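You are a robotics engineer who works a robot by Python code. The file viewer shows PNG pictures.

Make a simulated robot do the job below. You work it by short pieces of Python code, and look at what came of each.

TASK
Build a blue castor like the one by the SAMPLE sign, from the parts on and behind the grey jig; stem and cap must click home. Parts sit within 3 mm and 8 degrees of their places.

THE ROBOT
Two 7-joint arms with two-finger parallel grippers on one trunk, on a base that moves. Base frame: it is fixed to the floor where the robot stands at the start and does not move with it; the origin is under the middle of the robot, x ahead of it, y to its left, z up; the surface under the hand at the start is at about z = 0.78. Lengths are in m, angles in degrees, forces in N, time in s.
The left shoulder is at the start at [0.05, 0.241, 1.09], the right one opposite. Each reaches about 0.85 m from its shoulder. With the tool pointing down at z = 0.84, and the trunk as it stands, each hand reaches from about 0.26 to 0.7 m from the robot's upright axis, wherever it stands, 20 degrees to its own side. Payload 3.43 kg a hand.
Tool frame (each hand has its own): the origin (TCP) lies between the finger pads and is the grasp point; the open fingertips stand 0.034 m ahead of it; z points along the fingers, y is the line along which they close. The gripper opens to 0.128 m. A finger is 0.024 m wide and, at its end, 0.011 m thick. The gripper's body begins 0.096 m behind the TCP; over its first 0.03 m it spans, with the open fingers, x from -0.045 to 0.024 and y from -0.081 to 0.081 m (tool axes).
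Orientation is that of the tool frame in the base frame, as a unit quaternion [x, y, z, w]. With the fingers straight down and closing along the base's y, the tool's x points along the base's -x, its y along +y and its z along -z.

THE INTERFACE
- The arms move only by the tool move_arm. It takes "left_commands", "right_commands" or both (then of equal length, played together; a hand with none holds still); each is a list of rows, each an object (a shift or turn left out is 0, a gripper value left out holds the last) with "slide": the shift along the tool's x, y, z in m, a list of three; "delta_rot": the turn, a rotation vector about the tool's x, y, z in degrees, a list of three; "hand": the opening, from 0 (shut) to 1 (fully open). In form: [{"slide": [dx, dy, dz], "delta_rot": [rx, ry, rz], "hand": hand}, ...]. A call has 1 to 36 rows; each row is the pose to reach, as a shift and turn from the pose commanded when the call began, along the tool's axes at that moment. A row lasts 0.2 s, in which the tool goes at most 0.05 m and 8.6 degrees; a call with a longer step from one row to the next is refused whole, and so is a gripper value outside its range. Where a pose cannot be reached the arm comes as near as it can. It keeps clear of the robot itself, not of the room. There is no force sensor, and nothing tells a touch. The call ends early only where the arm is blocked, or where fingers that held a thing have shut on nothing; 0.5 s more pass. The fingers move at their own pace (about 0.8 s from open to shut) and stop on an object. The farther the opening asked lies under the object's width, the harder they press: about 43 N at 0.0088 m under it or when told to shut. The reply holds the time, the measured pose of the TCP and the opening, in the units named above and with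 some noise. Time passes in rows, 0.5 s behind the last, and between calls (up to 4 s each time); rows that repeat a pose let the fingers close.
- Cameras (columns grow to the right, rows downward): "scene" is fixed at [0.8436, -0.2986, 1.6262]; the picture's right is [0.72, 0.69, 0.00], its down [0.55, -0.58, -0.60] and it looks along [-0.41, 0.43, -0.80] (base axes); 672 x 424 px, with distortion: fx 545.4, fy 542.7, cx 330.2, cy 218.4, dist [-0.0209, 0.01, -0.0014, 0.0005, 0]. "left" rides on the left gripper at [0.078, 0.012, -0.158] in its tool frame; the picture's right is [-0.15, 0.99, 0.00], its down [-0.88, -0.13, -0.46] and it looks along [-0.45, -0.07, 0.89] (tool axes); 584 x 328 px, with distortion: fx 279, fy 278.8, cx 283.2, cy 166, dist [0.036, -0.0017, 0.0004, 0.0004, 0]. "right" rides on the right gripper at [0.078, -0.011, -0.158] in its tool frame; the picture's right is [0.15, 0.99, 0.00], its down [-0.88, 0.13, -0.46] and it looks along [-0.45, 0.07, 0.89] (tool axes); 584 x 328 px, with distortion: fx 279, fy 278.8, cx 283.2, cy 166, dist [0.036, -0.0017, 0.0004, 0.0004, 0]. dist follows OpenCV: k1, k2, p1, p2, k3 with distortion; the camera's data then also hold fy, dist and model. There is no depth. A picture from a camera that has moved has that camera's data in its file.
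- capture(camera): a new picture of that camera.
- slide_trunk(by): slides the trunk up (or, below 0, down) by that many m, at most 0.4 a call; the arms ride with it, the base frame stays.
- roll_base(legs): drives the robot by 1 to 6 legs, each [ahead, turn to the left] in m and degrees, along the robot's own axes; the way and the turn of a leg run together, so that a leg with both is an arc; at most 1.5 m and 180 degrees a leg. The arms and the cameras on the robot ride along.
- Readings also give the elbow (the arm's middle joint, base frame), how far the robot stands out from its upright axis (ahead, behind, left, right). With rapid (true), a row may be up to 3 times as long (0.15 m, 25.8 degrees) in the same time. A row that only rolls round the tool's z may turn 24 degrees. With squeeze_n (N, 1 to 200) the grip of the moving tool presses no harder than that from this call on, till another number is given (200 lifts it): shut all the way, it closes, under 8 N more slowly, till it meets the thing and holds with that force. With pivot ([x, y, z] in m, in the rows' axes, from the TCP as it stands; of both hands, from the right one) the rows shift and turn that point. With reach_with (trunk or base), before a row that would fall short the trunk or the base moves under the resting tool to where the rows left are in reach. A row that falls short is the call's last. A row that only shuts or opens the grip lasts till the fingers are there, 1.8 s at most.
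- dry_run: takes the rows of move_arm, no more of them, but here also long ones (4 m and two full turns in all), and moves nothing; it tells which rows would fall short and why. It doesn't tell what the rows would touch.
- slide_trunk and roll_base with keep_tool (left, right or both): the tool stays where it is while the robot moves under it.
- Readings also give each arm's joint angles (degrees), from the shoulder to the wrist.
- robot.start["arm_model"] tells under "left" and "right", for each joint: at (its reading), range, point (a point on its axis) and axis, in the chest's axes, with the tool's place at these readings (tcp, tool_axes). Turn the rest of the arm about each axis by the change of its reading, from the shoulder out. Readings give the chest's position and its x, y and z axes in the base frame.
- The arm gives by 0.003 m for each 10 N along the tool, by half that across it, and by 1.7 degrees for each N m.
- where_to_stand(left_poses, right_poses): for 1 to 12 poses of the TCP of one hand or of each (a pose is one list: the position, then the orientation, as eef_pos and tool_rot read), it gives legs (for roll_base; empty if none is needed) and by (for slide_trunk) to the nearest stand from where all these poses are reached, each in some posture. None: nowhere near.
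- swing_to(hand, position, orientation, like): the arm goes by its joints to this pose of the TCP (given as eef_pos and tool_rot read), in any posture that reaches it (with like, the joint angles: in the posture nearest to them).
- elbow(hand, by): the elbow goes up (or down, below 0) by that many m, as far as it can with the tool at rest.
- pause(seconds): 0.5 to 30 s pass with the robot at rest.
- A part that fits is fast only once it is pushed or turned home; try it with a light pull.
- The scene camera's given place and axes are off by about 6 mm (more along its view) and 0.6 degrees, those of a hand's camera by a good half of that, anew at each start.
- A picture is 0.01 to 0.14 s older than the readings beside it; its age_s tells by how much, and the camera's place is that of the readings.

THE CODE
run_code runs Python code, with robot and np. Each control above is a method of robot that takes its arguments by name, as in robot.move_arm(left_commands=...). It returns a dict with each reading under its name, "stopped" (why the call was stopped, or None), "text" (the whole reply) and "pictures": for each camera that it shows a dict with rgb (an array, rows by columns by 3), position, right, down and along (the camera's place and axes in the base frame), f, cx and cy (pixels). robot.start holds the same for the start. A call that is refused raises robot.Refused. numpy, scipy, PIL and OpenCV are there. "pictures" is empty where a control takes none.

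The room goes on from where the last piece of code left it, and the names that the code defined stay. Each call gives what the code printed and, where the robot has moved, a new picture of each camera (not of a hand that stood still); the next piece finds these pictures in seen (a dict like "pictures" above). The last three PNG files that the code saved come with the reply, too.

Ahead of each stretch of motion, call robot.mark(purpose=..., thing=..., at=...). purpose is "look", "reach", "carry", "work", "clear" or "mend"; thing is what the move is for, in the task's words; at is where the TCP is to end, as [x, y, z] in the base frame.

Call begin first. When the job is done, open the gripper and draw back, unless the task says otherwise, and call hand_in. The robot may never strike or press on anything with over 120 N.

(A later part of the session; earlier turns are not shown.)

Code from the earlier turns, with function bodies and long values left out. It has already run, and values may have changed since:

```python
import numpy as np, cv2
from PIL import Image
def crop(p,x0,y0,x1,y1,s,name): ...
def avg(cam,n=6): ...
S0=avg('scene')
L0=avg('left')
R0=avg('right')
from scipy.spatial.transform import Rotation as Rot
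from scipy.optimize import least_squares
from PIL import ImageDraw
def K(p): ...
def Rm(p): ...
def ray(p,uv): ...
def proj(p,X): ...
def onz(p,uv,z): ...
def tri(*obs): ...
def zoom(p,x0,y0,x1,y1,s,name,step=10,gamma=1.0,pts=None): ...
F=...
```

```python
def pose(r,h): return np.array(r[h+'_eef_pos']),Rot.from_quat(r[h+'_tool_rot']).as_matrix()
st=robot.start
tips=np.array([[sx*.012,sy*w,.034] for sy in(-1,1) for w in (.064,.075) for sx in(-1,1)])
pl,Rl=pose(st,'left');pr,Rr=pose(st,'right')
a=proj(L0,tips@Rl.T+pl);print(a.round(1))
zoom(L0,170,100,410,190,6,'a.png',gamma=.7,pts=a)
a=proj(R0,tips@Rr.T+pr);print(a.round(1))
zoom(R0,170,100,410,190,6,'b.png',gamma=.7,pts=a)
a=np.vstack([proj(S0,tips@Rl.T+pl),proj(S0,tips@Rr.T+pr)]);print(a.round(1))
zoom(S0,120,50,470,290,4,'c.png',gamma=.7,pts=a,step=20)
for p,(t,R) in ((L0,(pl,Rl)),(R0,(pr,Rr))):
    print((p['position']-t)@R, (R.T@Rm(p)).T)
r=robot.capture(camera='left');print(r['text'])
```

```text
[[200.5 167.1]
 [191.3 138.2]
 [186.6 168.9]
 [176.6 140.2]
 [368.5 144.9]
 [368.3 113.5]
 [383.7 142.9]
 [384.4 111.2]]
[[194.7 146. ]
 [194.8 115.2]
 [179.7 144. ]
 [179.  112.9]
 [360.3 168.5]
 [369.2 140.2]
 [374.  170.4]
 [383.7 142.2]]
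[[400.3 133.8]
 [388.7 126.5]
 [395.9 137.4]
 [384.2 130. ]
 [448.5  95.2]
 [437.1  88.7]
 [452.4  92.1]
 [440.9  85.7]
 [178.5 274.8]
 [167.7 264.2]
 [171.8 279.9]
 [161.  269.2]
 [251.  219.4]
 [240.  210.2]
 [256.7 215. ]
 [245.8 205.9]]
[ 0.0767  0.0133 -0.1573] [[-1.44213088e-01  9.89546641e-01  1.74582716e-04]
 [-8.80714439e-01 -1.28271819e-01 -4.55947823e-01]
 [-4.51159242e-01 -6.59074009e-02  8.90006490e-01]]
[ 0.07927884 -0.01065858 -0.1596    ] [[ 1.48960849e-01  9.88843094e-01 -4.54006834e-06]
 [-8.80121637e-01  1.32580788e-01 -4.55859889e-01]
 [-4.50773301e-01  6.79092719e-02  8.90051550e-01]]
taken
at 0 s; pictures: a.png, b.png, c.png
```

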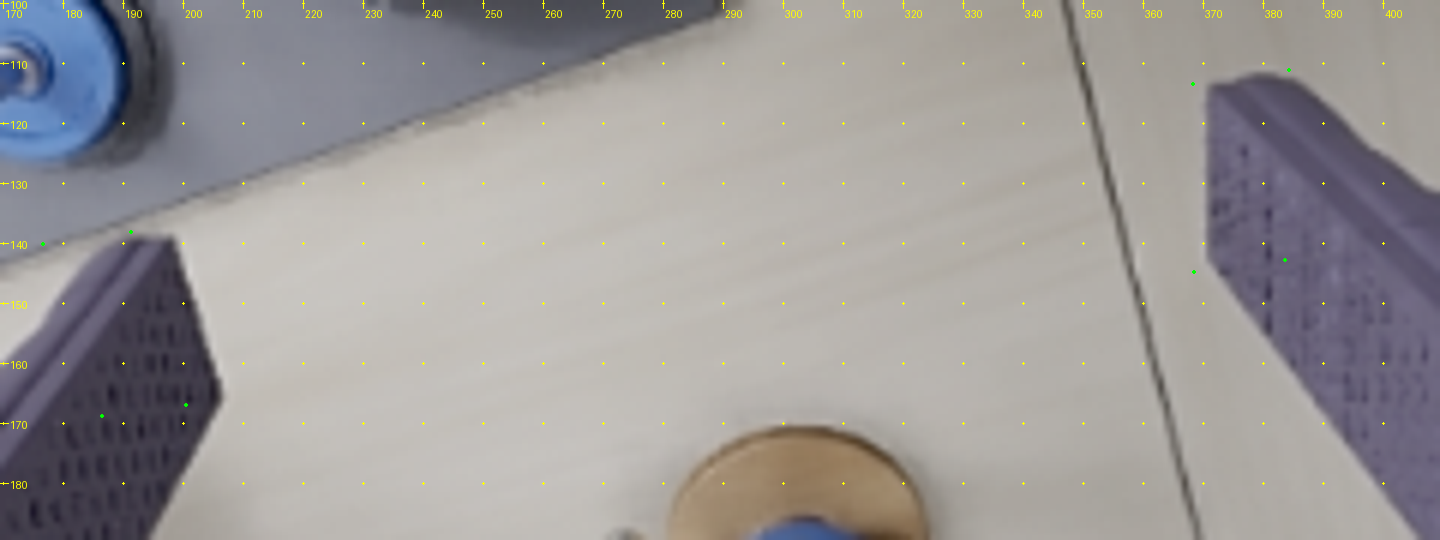

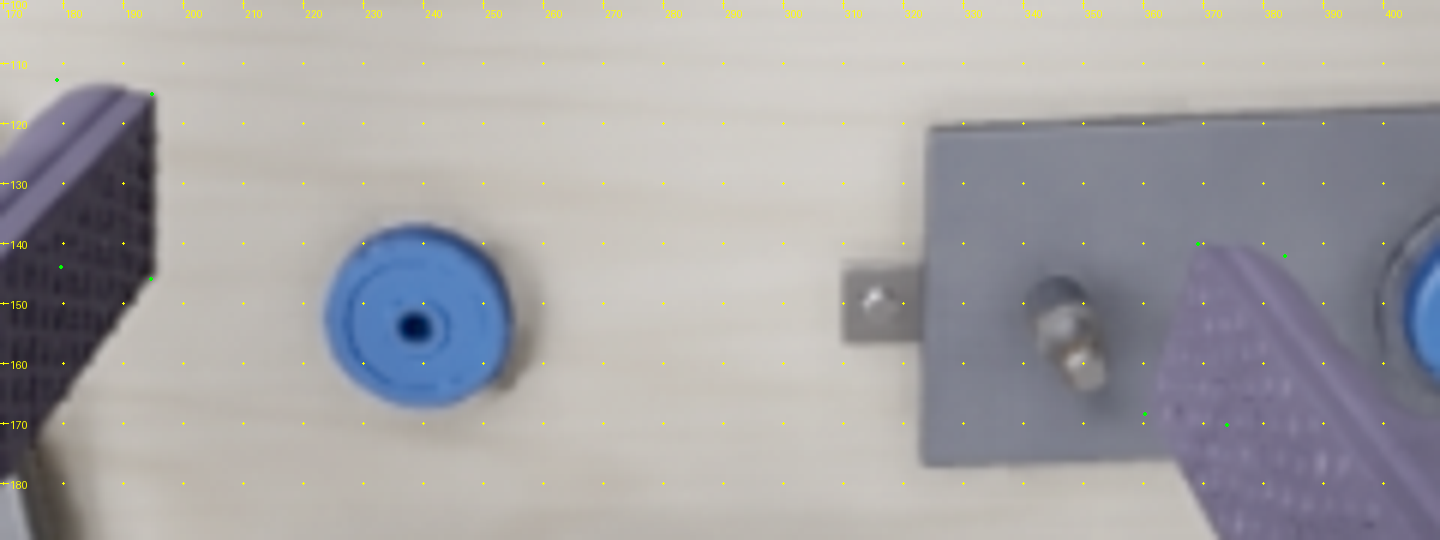

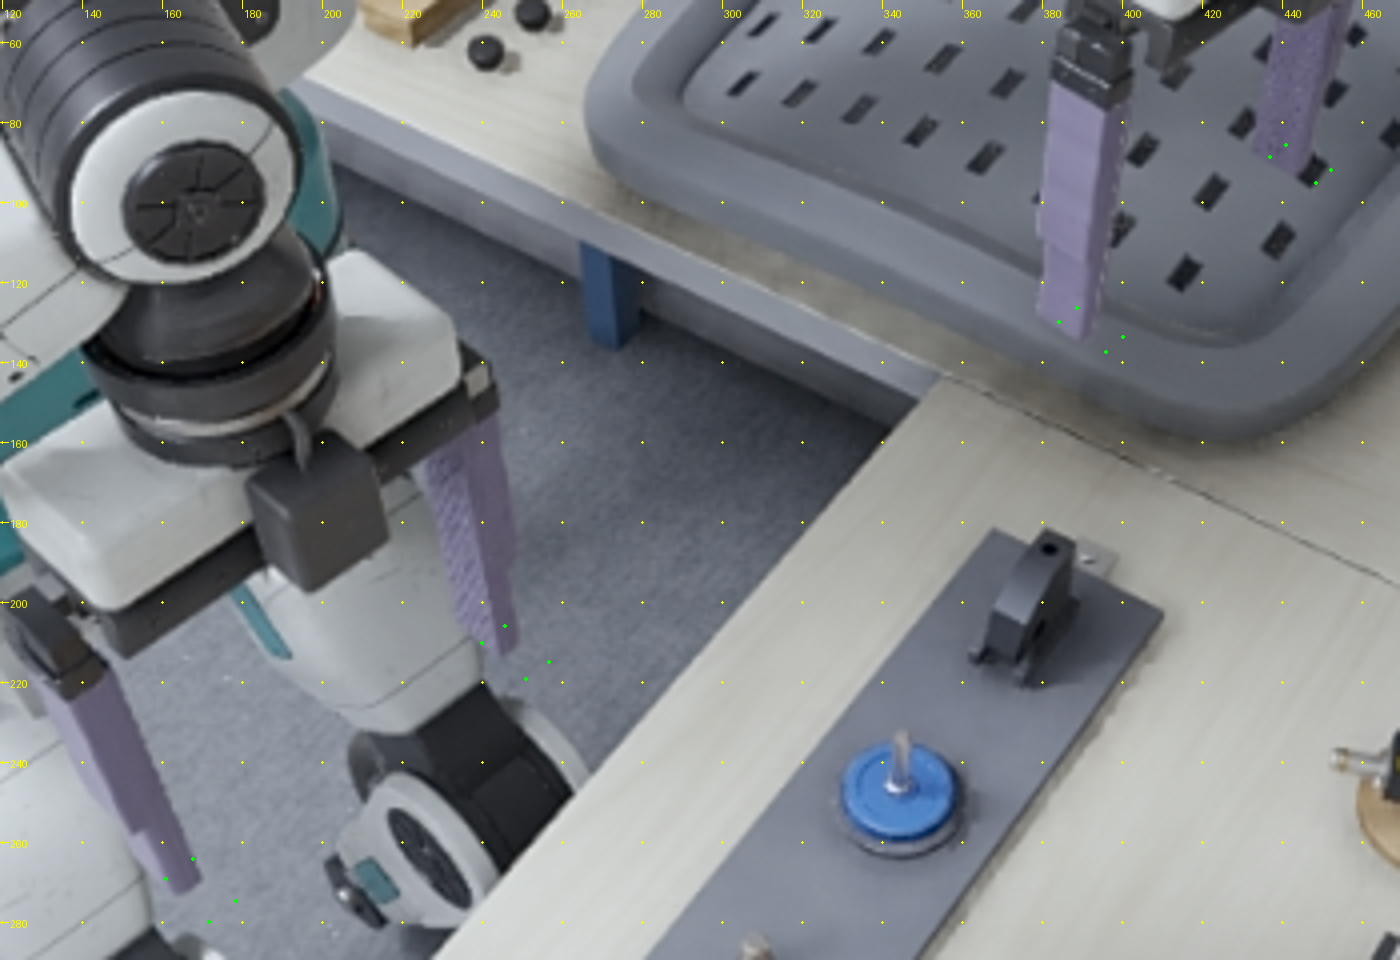

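```python
def blob(p,u,v,r,dark=True,frac=.5,ch=None):
    a=p['rgb'].astype(float); g=a.mean(2) if ch is None else a@np.array(ch,float)
    x0,y0=int(round(u-r)),int(round(v-r)); n=int(2*r+1); s=8
    x0=max(x0,0);y0=max(y0,0)
    w=cv2.resize(g[y0:y0+n,x0:x0+n],None,fx=s,fy=s,interpolation=cv2.INTER_CUBIC)
    if dark: w=-w
    bg=np.median(np.r_[w[0],w[-1],w[:,0],w[:,-1]]); pk=np.percentile(w,97)
    m=(w>bg+frac*(pk-bg)).astype(np.uint8)
    cs,_=cv2.findContours(m,cv2.RETR_EXTERNAL,cv2.CHAIN_APPROX_NONE)
    c=max(cs,key=lambda c:cv2.pointPolygonTest(c,((u-x0+.5)*s,(v-y0+.5)*s),True))
    e=cv2.fitEllipse(cv2.convexHull(c))
    return (round(x0+(e[0][0]+.5)/s-.5,2),round(y0+(e[0][1]+.5)/s-.5,2)),(round(e[1][0]/s,1),round(e[1][1]/s,1))
scrL=[blob(L0,u,v,14) for u,v in[(98,271),(179,260),(384,237),(475,226)]];print(scrL)
scrR=[blob(R0,u,v,14) for u,v in[(91,235),(184,244),(392,268),(475,278)]];print(scrR)
print(blob(L0,250.8,86,6),blob(R0,531.8,158.6,5),blob(S0,381.8,186.8,4))
print(blob(L0,15,163,6),blob(R0,238.5,154,5),blob(S0,245.7,374.5,5))
zoom(L0,180,100,390,175,7,'a.png',gamma=.7,step=5)
zoom(S0,150,190,260,285,10,'b.png',gamma=.7,step=5)
zoom(S0,370,70,460,145,12,'c.png',gamma=.7,step=5)
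```

```text
[((99.39, 270.06), (9.2, 18.1)), ((179.02, 260.31), (10.2, 18.4)), ((383.44, 236.57), (11.9, 18.7)), ((475.54, 226.88), (10.6, 23.2))]
[((91.45, 234.73), (11.1, 22.9)), ((184.66, 244.33), (11.8, 18.9)), ((392.16, 268.42), (10.8, 19.5)), ((474.47, 278.89), (8.3, 22.3))]
((251.02, 86.24), (6.2, 6.5)) ((532.06, 158.98), (4.6, 7.2)) ((381.88, 186.81), (3.2, 4.6))
((15.24, 163.51), (4.2, 6.9)) ((238.68, 154.13), (4.9, 5.5)) ((245.33, 374.26), (5.4, 5.5))
at 0 s; pictures: a.png, b.png, c.png
```

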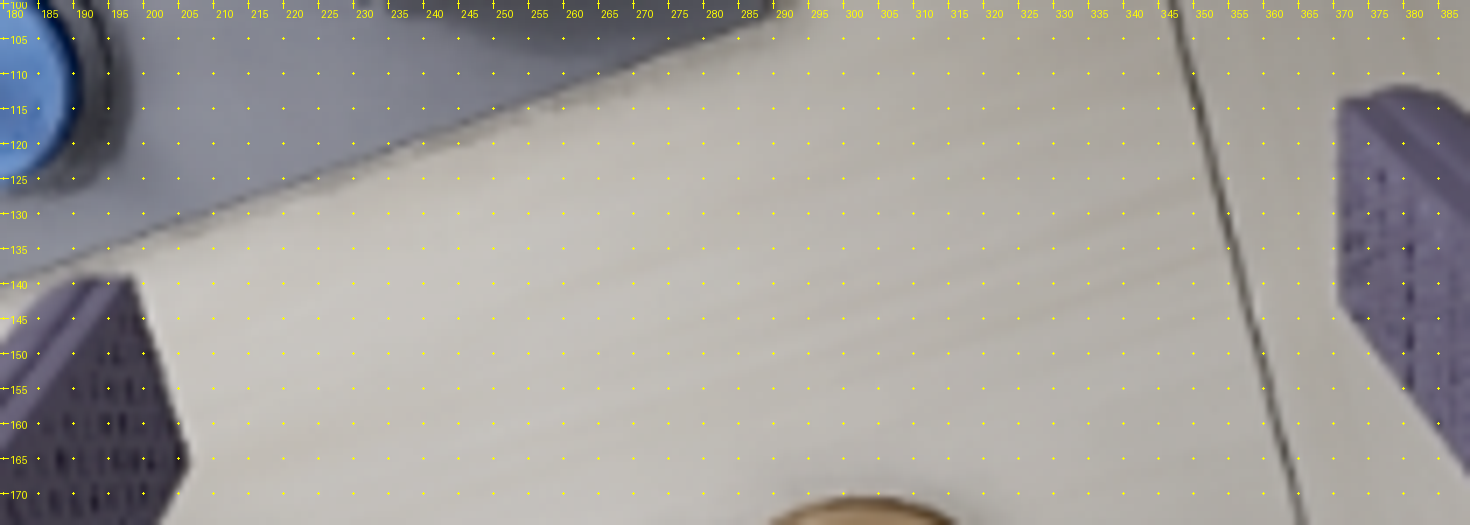

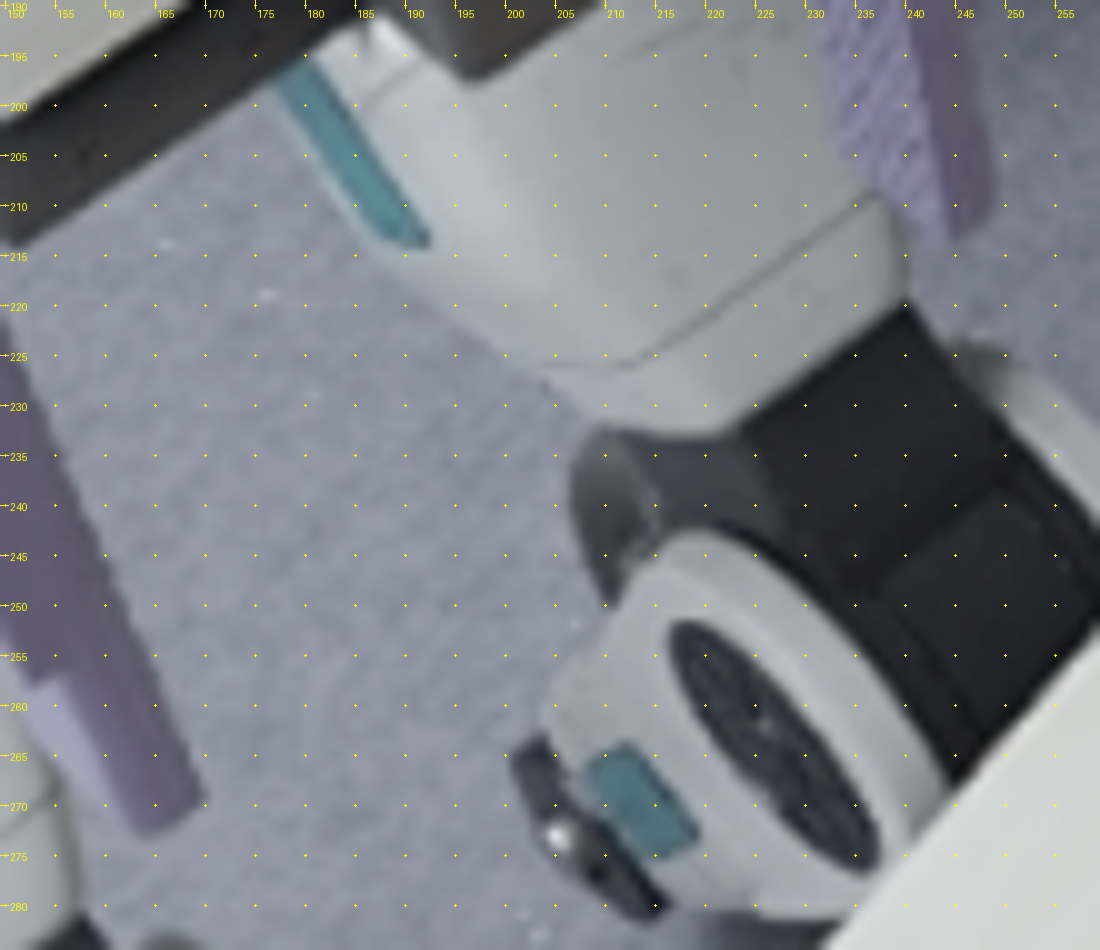

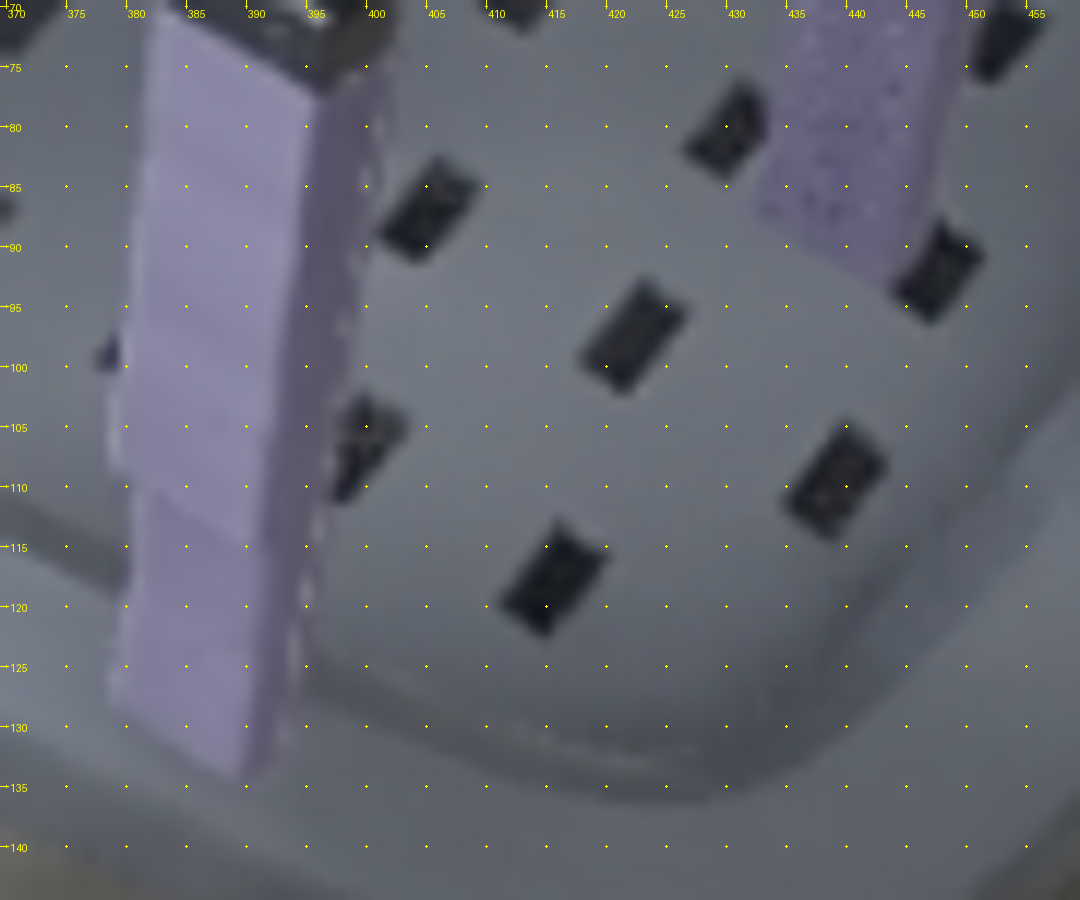

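```python
def nomR(s):
    a=np.radians(8.45)*s; t=np.radians(27.12)
    right=np.array([-np.sin(a),np.cos(a),0]); h=np.array([-np.cos(a),-np.sin(a),0])
    return np.array([right,h*np.cos(t)+[0,0,-np.sin(t)],h*np.sin(t)+[0,0,np.cos(t)]]).T
MT={'left':(np.array([.078,.0116,-.158]),nomR(1)),'right':(np.array([.078,-.0114,-.158]),nomR(-1))}
POSES={'l0':('left',np.array([.4811,.2936,1.0493]),Rl,.128),'r0':('right',np.array([.4279,-.1042,1.0358]),Rot.from_quat([.0004,1,0,0]).as_matrix(),.128)}
INTR={'left':L0,'right':R0,'scene':S0}
PAR={};PRI={}
def addpar(n,v,s=None):
    PAR[n]=np.array(v,float)
    if s is not None: PRI[n]=(np.array(v,float),np.array(s,float))
d2r=np.pi/180
addpar('scene',np.zeros(6),[.006,.006,.01]+[.6*d2r]*3)
for h in('left','right'): addpar(h,np.zeros(6),[.0035,.0035,.005]+[.35*d2r]*3)
for n in POSES: addpar('P'+n,np.zeros(6),[.0006]*3+[.08*d2r]*3)
addpar('fing',[.0115,0,.034],[.001,.0007,.0007])
addpar('scr',[.024,.027,.056,-.1],[.01,.02,.02,.02])
def getpose(n,P):
    h,t,R,w=POSES[n]; d=P['P'+n]; return t+d[:3],Rot.from_rotvec(d[3:]).as_matrix()@R,w
def handcam(h,t,R,P=None,rgb=None):
    P=P or PAR; d=P[h]; c,M=MT[h]
    C=R@M@Rot.from_rotvec(d[3:]).as_matrix(); p={k:INTR[h][k] for k in('f','fy','cx','cy','dist')}
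    p.update(position=t+R@(c+M@d[:3]),right=C[:,0],down=C[:,1],along=C[:,2],rgb=rgb); return p
def cam(n,P=None,rgb=None):
    P=P or PAR
    if n=='S':
        d=P['scene'];M=Rm(S0);C=M@Rot.from_rotvec(d[3:]).as_matrix();p=dict(S0)
        p.update(position=S0['position']+M@d[:3],right=C[:,0],down=C[:,1],along=C[:,2])
        if rgb is not None:p['rgb']=rgb
        return p
    t,R,w=getpose(n,P); return handcam(POSES[n][0],t,R,P,rgb)
def point(q,P):
    if isinstance(q,str): return P['X'+q]
    if callable(q): return q(P)
    t,R,w=getpose(q[1],P)
    if q[0]=='tip': f=P['fing']; x=[q[2]*f[0],q[3]*(w/2+f[1]),f[2]]
    if q[0]=='scr': f=P['scr']; x=[f[0],[-f[2],-f[1],f[1],f[2]][q[2]],f[3]]
    if q[0]=='held': x=P['H'+q[2]]
    return t+R@np.array(x)
OBS=[];EXTRA=[]
F['hole']=[(381.88,186.81),(251.02,86.24),(532.06,158.98)]
F['wheel']=[(245.33,374.26),(15.24,163.51),(238.68,154.13)]
for k,v in F.items():
    addpar('X'+k,tri(*zip([S0,L0,R0],v))[0])
    for n,uv in zip(['S','l0','r0'],v): OBS.append((n,k,uv,.3 if k in('hole','wheel') else .45 if k[0]=='c' else .7))
for i in range(4):
    OBS.append(('l0',('scr','l0',i),[(98.3,270.8),scrL[1][0],scrL[2][0],scrL[3][0]][i],.7));OBS.append(('r0',('scr','r0',i),scrR[i][0],.7))
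for (sx,sy),a,b in zip([(-1,-1),(1,-1),(-1,1),(1,1)],[(206.7,166),(198.6,138.8),(370.5,142.6),(370.5,113.8)],[(195.3,144.8),(195.4,115.3),(361,167),(368.7,140)]):
    OBS.append(('l0',('tip','l0',sx,sy),a,.5));OBS.append(('r0',('tip','r0',sx,sy),b,.5))
OBS+=[('S',('tip','r0',-1,-1),(170.3,269.3),.7),('S',('tip','r0',-1,1),(243.3,214.3),1),('S',('tip','r0',1,1),(233,205.5),1),('S',('tip','l0',1,1),(432.3,87.7),.7),('S',('tip','l0',-1,1),(443.2,94.2),.7),('S',('tip','l0',-1,-1),(393.8,131.7),1)]
EXTRA.append(lambda P:[(P['X'+k][2]-P['Xc_nr'][2])/.0003 for k in('c_fr','c_nl','c_fl')])
def fproj(p,X):
    c=np.array([(X-p['position'])@p[k] for k in('right','down','along')]); x,y=c[0]/c[2],c[1]/c[2]
    k1,k2,p1,p2,_=p['dist'];r2=x*x+y*y;s=1+k1*r2+k2*r2*r2
    return np.array([p['f']*(x*s+2*p1*x*y+p2*(r2+2*x*x))+p['cx'],p['fy']*(y*s+p1*(r2+2*y*y)+2*p2*x*y)+p['cy']]).T
def solve(show=True,thr=1.0):
    global SD,COV,IDX
    names=list(PAR);sz=np.cumsum([0]+[len(PAR[n]) for n in names])
    un=lambda x:{n:x[sz[i]:sz[i+1]] for i,n in enumerate(names)}
    def res(x):
        P=un(x);cs={n:cam(n,P) for n in set(o[0] for o in OBS)}
        r=[(fproj(cs[n],point(q,P))-uv)/s for n,q,uv,s in OBS]
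        r+=[(P[n]-m)/s for n,(m,s) in PRI.items()]+[np.ravel(e(P)) for e in EXTRA]
        return np.concatenate(r)
    o=least_squares(res,np.concatenate([PAR[n] for n in names]),x_scale=.001,loss='soft_l1',f_scale=2)
    PAR.update(un(o.x));COV=np.linalg.pinv(o.jac.T@o.jac);SD=un(np.sqrt(np.diag(COV)));IDX=un(np.arange(len(o.x)))
    print('cost',round(2*o.cost,1),'n',len(o.fun)-len(o.x))
    for i,(n,q,uv,s) in enumerate(OBS):
        e=o.fun[2*i:2*i+2]*s
        if np.abs(e).max()>thr: print('  res',n,q,e.round(1))
    if show:
        for n in names:
            if n[0]!='P': print(n,(PAR[n]*1000).round(1),'+-',(SD[n]*1000).round(1))
np.set_printoptions(suppress=True,linewidth=160)
solve()
```

```text
cost 25.8 n 77
scene [  3.5   1.4  -1.   -4.5   8.1 -10.3] +- [3.3 3.9 2.8 4.6 3.6 2.7]
left [-2.3  2.5 -5.1  4.1  3.6  3.2] +- [0.5 0.8 1.4 3.6 2.1 1.5]
right [ 0.9  0.2 -3.7 -0.7 -0.5 -2. ] +- [0.5 0.8 1.4 3.6 2.1 1.5]
fing [11.5  0.3 34.2] +- [0.2 0.4 0.7]
scr [  22.3   29.3   53.4 -103.2] +- [1.7 0.8 1.5 2.1]
Xc_nr [472.9 -32.6 783.7] +- [1.1 0.8 1.8]
Xc_fr [569.3 -14.  783.7] +- [1.2 0.8 1.8]
Xc_nl [412.4 280.4 783.7] +- [1.1 0.9 1.8]
Xc_fl [509.  298.9 783.9] +- [1.1 1.  1.8]
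Xhole [468.3 252.  838.2] +- [0.9 0.7 1.6]
Xaxtop [492.8 122.6 839.4] +- [1.  0.9 1.8]
Xstemtop [514.1  10.6 826.5] +- [1.1 0.9 1.9]
XscrewR [522.4 -36.5 781.7] +- [1.2 1.  2.1]
XscrewL [458.5 300.9 782.6] +- [1.2 1.2 2.3]
Xwheel [ 543.7 -158.3  791.5] +- [1.1 1.  2. ]
at 0 s; pictures: none, as the robot has not moved
```

```python
S=cam('S');L=cam('l0',rgb=L0['rgb']);R_=cam('r0',rgb=R0['rgb'])
print('box front-left top',tri((S,(370,298)),(R_,(363.5,229))))
print('box front-right bottom',tri((L,(41,217.5)),(R_,(216,206))), onz(R_,(354,201.5),.779))
bt=tri((S,(370,298)),(R_,(363.5,229)))[0][2]
print('back-left top',onz(S,(458,347),bt))
for z in(.9,.95,1.0,1.03):print('lid corner',onz(S,(496,283),z))
print('cap',onz(S,(490.3,358.2),.79), 'sign',onz(S,(439,330),.785),onz(S,(455,338),.78),onz(S,(481,290),.785),onz(S,(466,282),.785),tri((S,(481,278.5)),(L,(268.5,224))))
def px(x0,y0,s): return lambda X,Y:(x0+X/s-.5,y0+Y/s-.5)
a=px(440,205,12);b=px(255,160,12)
print('s cap',tri((S,a(625,255)),(L,b(617,715))))
print('s dot',tri((S,a(397,433)),(L,b(356,566))))
print('s stem tip',tri((S,a(150,413)),(L,b(205,355))))
print('s corner',tri((S,a(325,480)),(L,b(268,548))))
zoom(S0,355,175,400,225,20,'a.png',gamma=.55,step=5)
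zoom(R0,465,125,550,175,16,'b.png',gamma=.5,step=5)
zoom(L0,215,60,275,110,18,'c.png',gamma=.55,step=5)
```

```text
box front-left top (array([0.6132, 0.0512, 0.8539]), [array([-0.2,  0.3]), array([0.4, 0.1])])
box front-right bottom (array([ 0.6604, -0.1925,  0.777 ]), [array([-0. ,  0.2]), array([ 0.1, -0.2])]) [0.61264693 0.05264677 0.779     ]
back-left top [0.76362104 0.08168571 0.8539    ]
lid corner [0.74861616 0.18517086 0.9       ]
lid corner [0.75540869 0.1519417  0.95      ]
lid corner [0.76220122 0.11871254 1.        ]
lid corner [0.76627674 0.09877505 1.03      ]
cap [0.80580082 0.13366149 0.79      ] sign [0.71517889 0.11811469 0.785     ] [0.74248581 0.12756116 0.78      ] [0.72191953 0.23110765 0.785     ] [0.69337389 0.22598399 0.785     ] (array([0.7134, 0.2314, 0.8146]), [array([ 0., -0.]), array([-0., -0.])])
s cap (array([0.674 , 0.2995, 0.8647]), [array([-0.2,  0.1]), array([0.2, 0.1])])
s dot (array([0.6627, 0.2675, 0.8409]), [array([-0.3,  0.1]), array([0.2, 0.2])])
s stem tip (array([0.6323, 0.2516, 0.8318]), [array([-0.2,  0. ]), array([0.2, 0.1])])
s corner (array([0.6596, 0.2556, 0.8382]), [array([-0.,  0.]), array([0., 0.])])
at 0 s; pictures: a.png, b.png, c.png
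```

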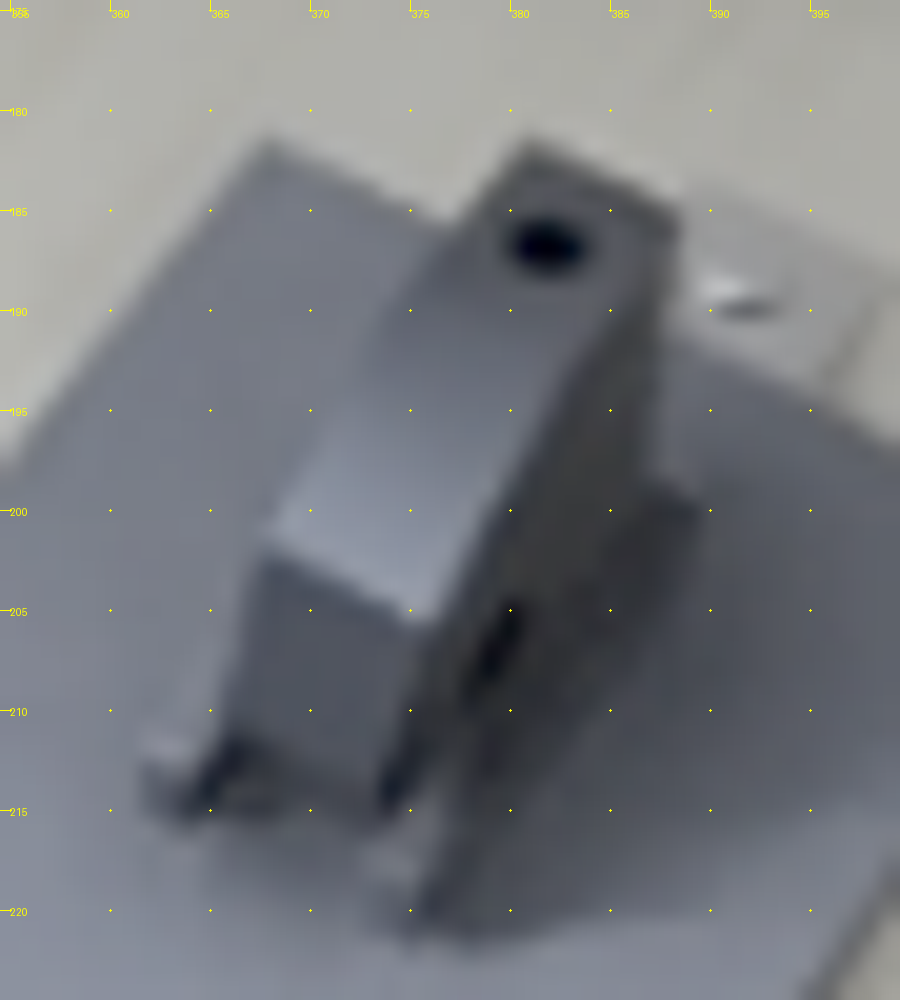

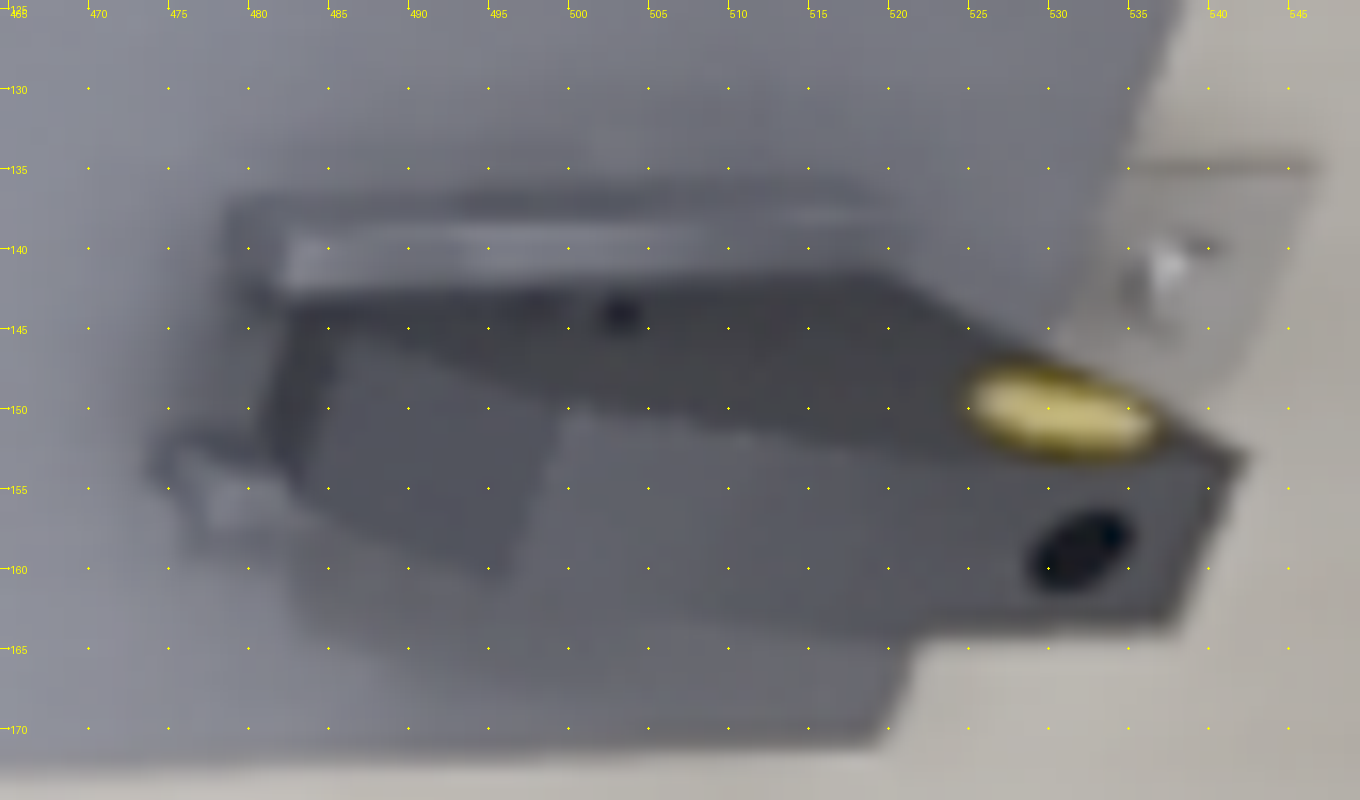

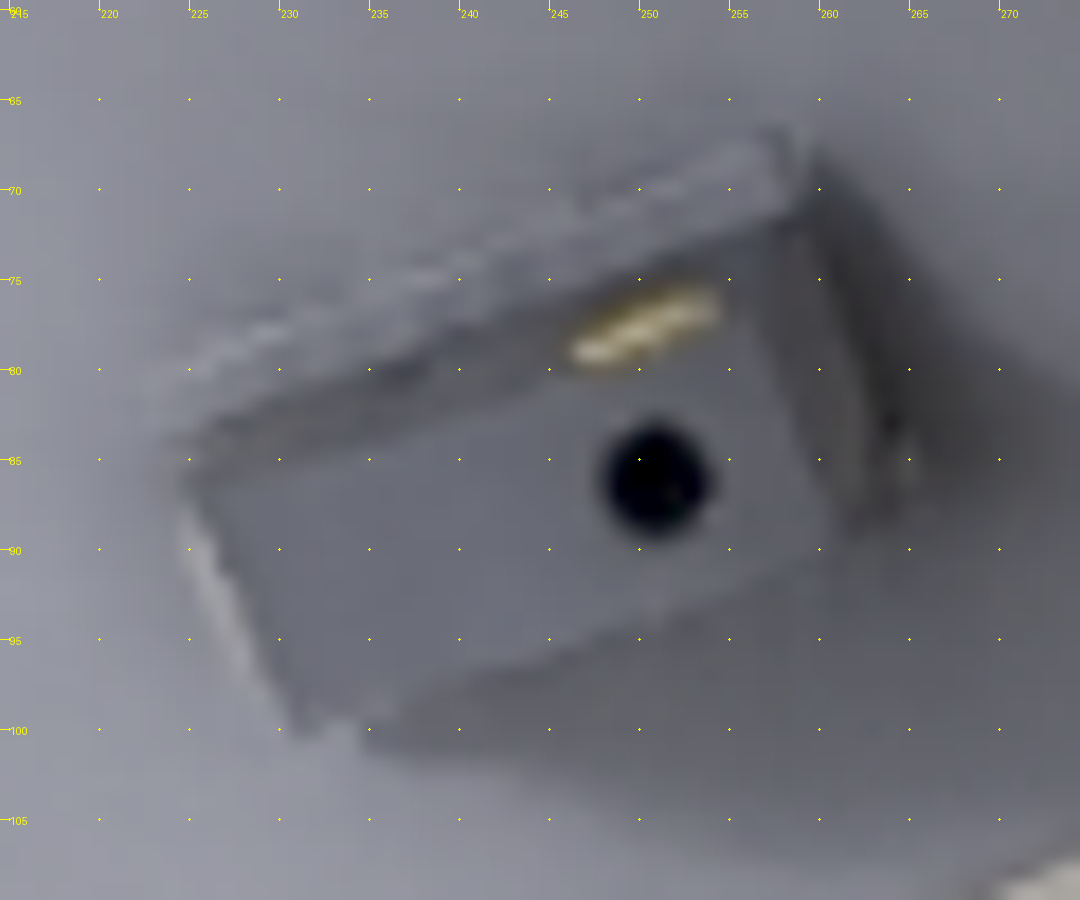

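```python
th=np.radians(10.9);U=np.array([np.cos(th),np.sin(th),0]);V=np.array([-np.sin(th),np.cos(th),0]);Z=np.array([0,0,1.]);J=np.array([U,V,Z]).T
H=PAR['Xhole'].copy()
def onpl(p,uv,X,n):
    o,d=ray(p,uv); return o+d*((X-o)@n)/(d@n)
def bj(X): return ((X-H)@J*1000).round(1)
print('top +v near',bj(tri((S,(380.8,181.3)),(R_,(542.3,152.7)),(L,(256,77.3)))[0]))
print('top +v far',bj(tri((S,(388.6,185)),(R_,(538.2,164.3)),(L,(261.3,90)))[0]))
print('shoulder near',bj(tri((S,(367.7,201.7)),(R_,(499.5,150)),(L,(225.5,87)))[0]))
print('shoulder far',bj(tri((S,(375.7,206)),(R_,(496.3,161)),(L,(231.3,100.3)))[0]))
print('low near',bj(tri((S,(365.3,211)),(R_,(485.8,145)))[0]),'low far',bj(tri((S,(373.3,215)),(R_,(483,156)))[0]))
print('axle hole far',bj(onpl(S,(379.4,207),H+.009*U,U)),'near',bj(onpl(R_,(501,143.5),H-.009*U,U)))
print('dot',bj(tri((R_,(531,150.3)),(L,(250.4,77.8)))[0]))
print('rail',bj(tri((R_,(482.5,139)),(S,(361.5,212)))[0]),bj(tri((R_,(477.5,157.7)),(S,(375.7,218.5)))[0]), bj(tri((R_,(521,137.5)),(L,(256.7,67.3)))[0]))
sc=np.array([0.674,0.2995,0]);sd=np.array([0.6627,0.2675,0]);stp=np.array([0.6323,0.2516,0])
e=(stp-sd);e/=np.linalg.norm(e);f=np.cross(Z,e);print('dot from axle',(sd-sc)@e,(sd-sc)@f,'tip',(stp-sc)@e)
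def toolR(yaw,tilt=0):
    return Rot.from_euler('z',yaw,degrees=True).as_matrix()@Rot.from_euler('y',-tilt,degrees=True).as_matrix()@np.diag([-1.,1,-1])
CMD={'left':(np.array([.4811,.2936,1.0493]),Rl.copy()),'right':(np.array([.4279,-.1042,1.0358]),POSES['r0'][2].copy())}
def row(h,t,R,hand=None):
    t0,R0_=CMD[h]; r={'slide':(R0_.T@(np.array(t)-t0)).tolist(),'delta_rot':Rot.from_matrix(R0_.T@R).as_rotvec(degrees=True).tolist()}
    if hand is not None:r['hand']=float(hand)
    return r
def dry(h,ps):
    r=robot.dry_run(**{h+'_commands':[row(h,t,R) for t,R in ps]}); print(r['text']); return r
def tipat(X,R,d=.034): return np.array(X)-R[:,2]*d
r=dry('left',[([.514,.0106,.90],toolR(10.9)),([.514,.0106,.845],toolR(10.9)),([.468,.252,.92],toolR(10.9)),([.468,.252,.88],toolR(10.9))]);print(r.keys())
```

```text
top +v near [-8.6 10.6 -0.2]
top +v far [ 8.6 10.8  0.3]
shoulder near [ -8.7 -35.6 -14.3]
shoulder far [  9.3 -35.6 -14.1]
low near [ -8.5 -42.3 -34.5] low far [  9.2 -42.5 -33.6]
axle hole far [  9.  -19.3 -35. ] near [ -9.  -19.2 -36.5]
dot [-9.1  2.  -8.8]
rail [-15.5 -44.3 -41.2] [ 15.3 -43.8 -40.2] [-15.2  10.6 -41.6]
dot from axle 0.024843912034234698 0.023118607977886736 tip 0.0591509084052375
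every row is in reach
dict_keys(['stopped', 'text', 'every row is in reach', 'pictures'])
at 0 s; pictures: scene
```

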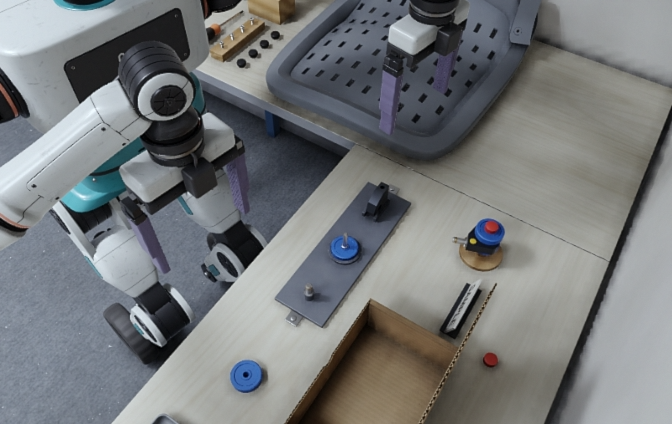

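```python
AM=robot.start['arm_model']
def fk(h,q,chest=np.array([0,-.0009,1.0897]),allp=False):
    m=AM[h];T=np.eye(4);pts=[]
    for i in range(7):
        p=np.array(m['point'][i]);pts.append(T[:3,:3]@p+T[:3,3]+chest)
        R=Rot.from_rotvec(np.array(m['axis'][i])*np.radians(q[i]-m['at'][i])).as_matrix()
        A=np.eye(4);A[:3,:3]=R;A[:3,3]=p-R@p;T=T@A
    t=T[:3,:3]@m['tcp']+T[:3,3]+chest;R=T[:3,:3]@np.array(m['tool_axes']).T
    return (t,R,pts) if allp else (t,R)
AX=PAR['Xaxtop'].copy()
def bodyposes(t,yawf):
    Rg=toolR(10.9,t);tg=tipat(H+.004*U-.016*V-.037*Z,Rg)
    hole=H-.02*V-.034*Z;hl=Rg.T@(hole-tg)
    Rf=toolR(yawf,t-90);tf=np.array([AX[0],AX[1],.815])-Rf@hl
    return Rg,tg,Rf,tf
for t in(45,60):
  for yf in(10.9,45,70,100):
    Rg,tg,Rf,tf=bodyposes(t,yf);print(t,yf,end=' ')
    dry('left',[(tg-Rg[:,2]*.05,Rg),(tg,Rg),(tg+.06*Z,Rg),(tf+.06*Z,Rf),(tf,Rf)])
for yw in(10.9,40):
    dry('right',[([.514,.0106,.90],toolR(yw)),([.514,.0106,.84],toolR(yw)),([.468,.252,.92],toolR(yw)),([.468,.252,.865],toolR(yw))])
```

```text
45 10.9 left hand would fall short: row 1, 4, 5 (row 1: joint 4 at its end (1 is at the shoulder); short by 0.018 m and 4.0 degrees; no clear posture reaches the last pose from here; it does with the base 0.1 m ahead and 0.0 to the left; it does with the tool turned by [6.0, -29.0, 0.0] degrees about the base axes; with reach_with the robot looks for a place from which the rows are in reach)
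45 45 left hand would fall short: row 1 (row 1: joint 4 at its end (1 is at the shoulder); short by 0.018 m and 4.0 degrees; another posture of the arm reaches the last pose; with reach_with the robot looks for a place from which the rows are in reach)
45 70 left hand would fall short: row 1 (row 1: joint 4 at its end (1 is at the shoulder); short by 0.018 m and 4.0 degrees; another posture of the arm reaches the last pose; with reach_with the robot looks for a place from which the rows are in reach)
45 100 left hand would fall short: row 1 (row 1: joint 4 at its end (1 is at the shoulder); short by 0.018 m and 4.0 degrees; another posture of the arm reaches the last pose; with reach_with the robot looks for a place from which the rows are in reach)
60 10.9 left hand would fall short: row 1, 2, 3 (row 1: joint 4 at its end (1 is at the shoulder); short by 0.074 m and 19.0 degrees; another posture of the arm reaches the last pose; with reach_with the robot looks for a place from which the rows are in reach)
60 45 left hand would fall short: row 1, 2, 3 (row 1: joint 4 at its end (1 is at the shoulder); short by 0.074 m and 19.0 degrees; another posture of the arm reaches the last pose; with reach_with the robot looks for a place from which the rows are in reach)
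60 70 left hand would fall short: row 1, 2, 3 (row 1: joint 4 at its end (1 is at the shoulder); short by 0.074 m and 19.0 degrees; another posture of the arm reaches the last pose; with reach_with the robot looks for a place from which the rows are in reach)
60 100 left hand would fall short: row 1, 2, 3 (row 1: joint 4 at its end (1 is at the shoulder); short by 0.074 m and 19.0 degrees; another posture of the arm reaches the last pose; with reach_with the robot looks for a place from which the rows are in reach)
right hand would fall short: row 3, 4 (row 3: the arm would meet the robot's body; short by 0.129 m and 0.0 degrees; no clear posture reaches the last pose from here; it does with the tool turned by [25.0, -17.0, 0.0] degrees about the base axes; with reach_with the robot looks for a place from which the rows are in reach)
right hand would fall short: row 3, 4 (row 3: the arm would meet the robot's body; short by 0.129 m and 0.0 degrees; no clear posture reaches the last pose from here; it does with the tool turned by [30.0, -3.0, 0.0] degrees about the base axes; with reach_with the robot looks for a place from which the rows are in reach)
at 0 s; pictures: scene
```

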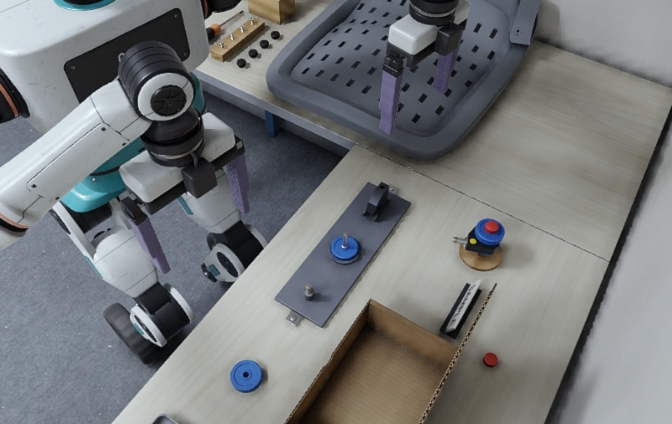

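```python
for yw in(0,20,45):
    print('R wheel',yw,end=' ');dry('right',[([.544,-.158,.88],toolR(yw)),([.544,-.158,.815],toolR(yw)),([.493,.1226,.90],toolR(yw)),([.493,.1226,.858],toolR(yw))])
for yw in(-60,-30,0):
    print('L stem',yw,end=' ');dry('left',[([.514,.0106,.90],toolR(yw)),([.514,.0106,.84],toolR(yw)),([.468,.252,.92],toolR(yw)),([.468,.252,.865],toolR(yw))])
CAP=np.array([.806,.1337,.785])
for yw,t in((-50,35),(-40,45),(-60,20),(-45,30)):
    R=toolR(yw,t);print('cap',yw,t,end=' ');dry('left',[(tipat(CAP,R)+.08*Z,R),(tipat(CAP,R),R)])
    q=Rot.from_matrix(R).as_quat().tolist()
    print(robot.where_to_stand(left_poses=[tipat(CAP,R).tolist()+q,(tipat(CAP,R)+.1*Z).tolist()+q,tipat(AX,R).tolist()+q])['text'])
for uv in[(357,145),(196,68),(113,424)]: print(onz(S,uv,.779))
print('wheels',onz(S,(150,358),0),onz(S,(192,320),.1),onz(S,(266,243),.1),'leg',onz(S,(272,135),0))
```

```text
R wheel 0 every row is in reach
R wheel 20 every row is in reach
R wheel 45 right hand would fall short: row 1, 2 (row 1: joint 7 at its end (1 is at the shoulder); short by 0.011 m and 2.0 degrees; another posture of the arm reaches the last pose; with reach_with the robot looks for a place from which the rows are in reach)
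L stem -60 left hand would fall short: row 1, 2, 3, 4 (row 1: joint 7 at its end (1 is at the shoulder); short by 0.027 m and 5.0 degrees; another posture of the arm reaches the last pose; with reach_with the robot looks for a place from which the rows are in reach)
L stem -30 every row is in reach
L stem 0 every row is in reach
cap -50 35 left hand would fall short: row 1, 2 (row 1: joint 7 at its end (1 is at the shoulder); short by 0.195 m and 31.0 degrees; no clear posture reaches the last pose from here; it does with the base 0.1 m ahead and 0.0 to the left; with reach_with the robot looks for a place from which the rows are in reach)
legs: [[0.0, -33.7], [0.2704, 0.0], [0.0, 33.7]]
by: 0.1
cap -40 45 left hand would fall short: row 1, 2 (row 1: joint 7 at its end (1 is at the shoulder); short by 0.141 m and 22.0 degrees; the last pose is in reach with the trunk moved by -0.1 m; with reach_with the robot looks for a place from which the rows are in reach)
legs: [[0.0, -45.0], [0.3182, 0.0], [0.0, 45.0]]
by: 0.0
cap -60 20 left hand would fall short: row 1, 2 (row 1: joint 7 at its end (1 is at the shoulder); short by 0.235 m and 38.0 degrees; no clear posture reaches the last pose from here; it does with the base 0.2 m ahead and 0.0 to the left; with reach_with the robot looks for a place from which the rows are in reach)
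legs: [[0.0, -45.0], [0.3182, 0.0], [0.0, 30.0]]
by: 0.0
cap -45 30 left hand would fall short: row 1, 2 (row 1: joint 7 at its end (1 is at the shoulder); short by 0.187 m and 26.0 degrees; no clear posture reaches the last pose from here; it does with the base 0.1 m ahead and 0.0 to the left; with reach_with the robot looks for a place from which the rows are in reach)
legs: [[0.0, -45.0], [0.3182, 0.0], [0.0, 45.0]]
by: 0.0
[0.32465224 0.34507784 0.779     ]
[-0.12860392  0.26342417  0.779     ]
[ 0.45509195 -0.34733034  0.779     ]
wheels [ 0.00349701 -0.19981687  0.        ] [ 0.04534629 -0.04444009  0.1       ] [-0.0046882   0.30523986  0.1       ] leg [-0.44845765  0.72942568  0.        ]
at 0 s; pictures: scene
```

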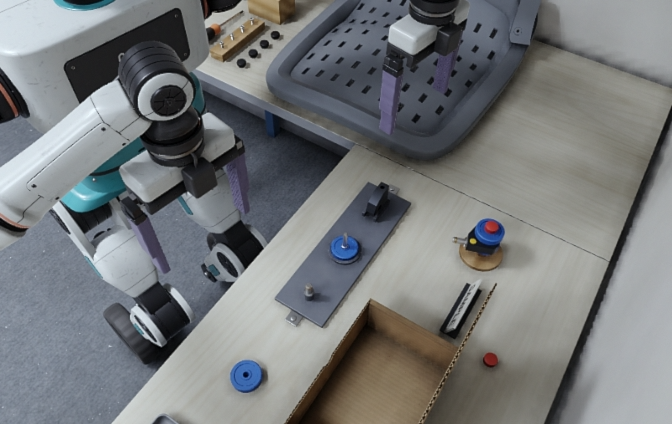

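```python
from scipy.interpolate import PchipInterpolator
GR={'left':1.,'right':1.};LOG=[];PIC={}
def path(h,wps,v=.035,w=6.5):
    t0,R0_=CMD[h];g=GR[h];Y=[np.r_[t0,0,0,0,g]]
    for p in wps:
        g=p[2] if len(p)>2 and p[2] is not None else g
        Y.append(np.r_[p[0],Rot.from_matrix(R0_.T@p[1]).as_rotvec(degrees=True),g])
    Y=np.array(Y);D=np.diff(Y,axis=0)
    s=np.r_[0,np.cumsum(np.maximum(np.maximum(np.linalg.norm(D[:,:3],axis=1)/v,np.linalg.norm(D[:,3:6],axis=1)/w),.2))]
    return PchipInterpolator(s/s[-1],Y),s[-1]
def mkrows(v=.035,w=6.0,n=None,**hw):
    ps={h:path(h,wp,v,w) for h,wp in hw.items()}
    n=n or min(36,int(np.ceil(max(p[1] for p in ps.values())))+2)
    sp=np.minimum(1,np.minimum(np.arange(1,n+1),np.arange(n,0,-1))/2.6);u=np.cumsum(sp)/sp.sum();out={}
    for h,(f,_) in ps.items():
        t0,R0_=CMD[h];Y=f(u);chg=np.abs(Y[:,6]-GR[h]).max()>1e-6
        out[h+'_commands']=[dict(slide=(R0_.T@(y[:3]-t0)).tolist(),delta_rot=y[3:6].tolist(),**({'hand':float(np.clip(y[6],0,1))} if chg else {})) for y in Y]
    return out
def play(rows,**kw):
    global last
    r=last=robot.move_arm(**rows,**kw)
    for k,rs in rows.items():
        h=k.split('_')[0];t0,R0_=CMD[h];e=rs[-1]
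        CMD[h]=(t0+R0_@np.array(e.get('slide',[0,0,0])),R0_@Rot.from_rotvec(e.get('delta_rot',[0,0,0]),degrees=True).as_matrix())
        for x in rs: GR[h]=x.get('hand',GR[h])
    rep(r);return r
def rep(r):
    print('t',r['time'],'stopped',r['stopped'],'chest',r['chest position'])
    for h in('left','right'):
        t,R=pose(r,h);print(h,'cmd',CMD[h][0].round(4),'err mm',((t-CMD[h][0])*1000).round(1),'deg',Rot.from_matrix(R@CMD[h][1].T).as_rotvec(degrees=True).round(2),'w',r[h+'_gripper_width'],r[h+'_joint angles'])
    LOG.append((dict(CMD),r))
def go(v=.035,w=6.0,n=None,kw={},**hw): return play(mkrows(v,w,n,**hw),**kw)
def test(v=.035,w=6.0,n=None,**hw):
    r=robot.dry_run(**mkrows(v,w,n,**hw));print(r['text']);return 'every row is in reach' in r['text']
ST=PAR['Xstemtop'].copy();WH=PAR['Xwheel'].copy();Rv=toolR(10.9)
mv=dict(left=[([.505,.10,.95],toolR(8),.45),([ST[0],ST[1],.888],Rv,.3)],right=[([.48,-.20,.985],toolR(6),.85),([.525,-.225,.92],Rv,.65)])
if test(**mv):
    robot.mark(purpose='reach',thing='stem',at=[ST[0],ST[1],.888])
    r=go(**mv);print(r['text'],r['pictures'].keys())
```

```text
every row is in reach
t 2.8 stopped None chest [0.0001, -0.0009, 1.0899]
left cmd [0.5141 0.0106 0.888 ] err mm [-0.2  1.3 -2. ] deg [ 0.23  0.02 -0.23] w 0.0401 [96.5, 8.6, -93.9, 71.4, -83.0, 89.5, -106.8]
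right cmd [ 0.525 -0.225  0.92 ] err mm [1.3 1.2 0.8] deg [-0.01  0.11 -0.23] w 0.0828 [97.4, 39.0, -89.3, 83.6, -84.8, 96.1, -145.8]
time: 2.8
left_eef_pos: [0.5139, 0.0119, 0.886]
left_tool_rot: [-0.093, 0.996, 0.002, 0.0]
left_gripper_width: 0.0401
left_joint angles: [96.5, 8.6, -93.9, 71.4, -83.0, 89.5, -106.8]
left_elbow: [0.3559, 0.2681, 1.1233]
right_eef_pos: [0.5263, -0.2238, 0.9208]
right_tool_rot: [-0.093, 0.996, 0.0, -0.001]
right_gripper_width: 0.0828
right_joint angles: [97.4, 39.0, -89.3, 83.6, -84.8, 96.1, -145.8]
right_elbow: [0.303, -0.4233, 1.1209]
left joints allow a turn about the tool's z of: [60.0, -280.0]
right joints allow a turn about the tool's z of: [320.0, -20.0]
trunk travel left (down, up): [-0.261, 0.14]
robot x, y, heading: [-0.0024, 0.0015, 0.1]
stands out: [0.575, 0.28, 0.33, 0.483]
chest position: [0.0001, -0.0009, 1.0899]
chest axes: [[1.0, 0.0, -0.0001], [0.0, 1.0, 0.0], [0.0001, 0.0, 1.0]] dict_keys([])
at 3 s; pictures: scene, right, left
```

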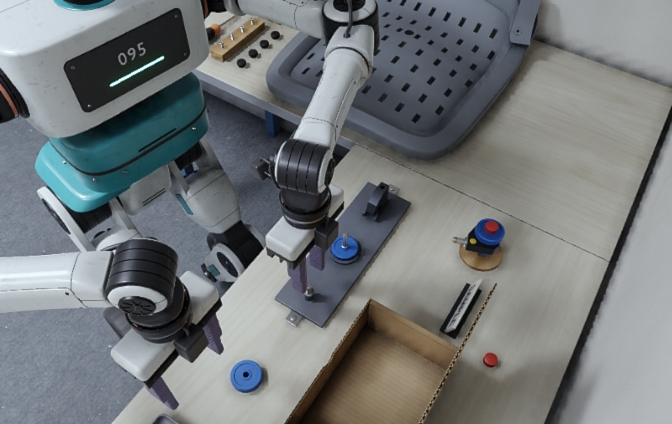

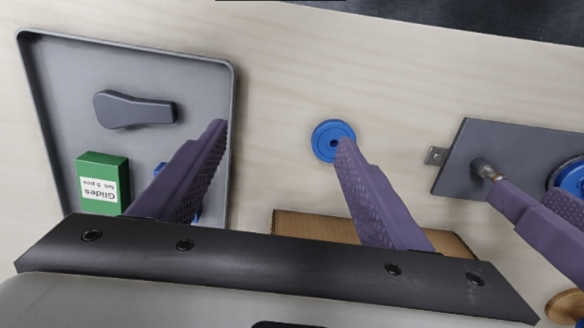

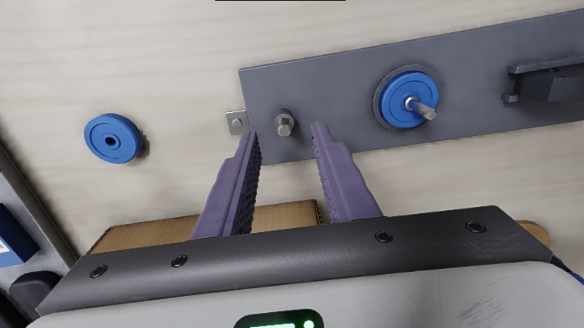

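```python
def srcs(h,r,p):
    a=pose(r,h);b=fk(h,r[h+'_joint angles'],np.array(r['chest position']));Rc=Rm(p)@MT[h][1].T;c=(p['position']-Rc@MT[h][0],Rc)
    return a,b,c
def snap(n,h,show=True):
    p=avg(h,4);PIC[n]=p['rgb'];t0,R0_=CMD[h];E=[]
    for nm,(t,R) in zip(['eef','fk','cam'],srcs(h,last,p)):
        e=np.r_[(t-t0)*1000,Rot.from_matrix(R@R0_.T).as_rotvec(degrees=True)];E.append(e)
        if show:print(n,nm,e.round(2))
    RAW[n]=(t0,R0_,np.array(E),last)
    e=np.mean(E,0);POSES[n]=(h,t0+e[:3]/1000,Rot.from_rotvec(e[3:],degrees=True).as_matrix()@R0_,last[h+'_gripper_width'])
    addpar('P'+n,np.zeros(6),[.0006]*3+[.1*d2r]*3)
RAW={}
def C(n): return cam(n,rgb=PIC[n])
PIC['l0']=L0['rgb'];PIC['r0']=R0['rgb']
snap('l1','left');snap('r1','right');PIC['S1']=avg('scene',4)['rgb']
print(seen['left']['position'],[robot.capture(camera='left')['pictures']['left']['position'] for _ in range(2)])
def allpts(n): return proj(C(n),np.array([v for k,v in PAR.items() if k[0]=='X']))
zoom(C('l1'),215,55,345,175,9,'a.png',gamma=.7,step=5,pts=allpts('l1'))
zoom(C('l1'),360,50,470,140,10,'b.png',gamma=.7,step=5,pts=allpts('l1'))
zoom(C('r1'),410,105,530,210,9,'c.png',gamma=.7,step=5,pts=allpts('r1'))
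print(blob(C('l1'),110,141,8),blob(C('r1'),333,143,6))
```

```text
l1 eef [-0.23  1.3  -2.    0.23  0.02 -0.23]
l1 fk [-0.78 -0.02 -1.62  0.19  0.07 -0.24]
l1 cam [ 0.81  2.23 -0.97  0.18  0.06 -0.24]
r1 eef [ 1.3   1.2   0.8  -0.01  0.11 -0.23]
r1 fk [ 1.15 -0.52 -0.28 -0.06  0.14 -0.19]
r1 cam [ 0.5   1.56  0.81 -0.11  0.18 -0.37]
[0.4363 0.0093 1.0451] [array([0.4363, 0.0093, 1.0451]), array([0.4363, 0.0093, 1.0451])]
((109.82, 140.76), (7.5, 10.7)) ((333.29, 142.76), (6.8, 8.2))
at 3 s; pictures: a.png, b.png, c.png
```

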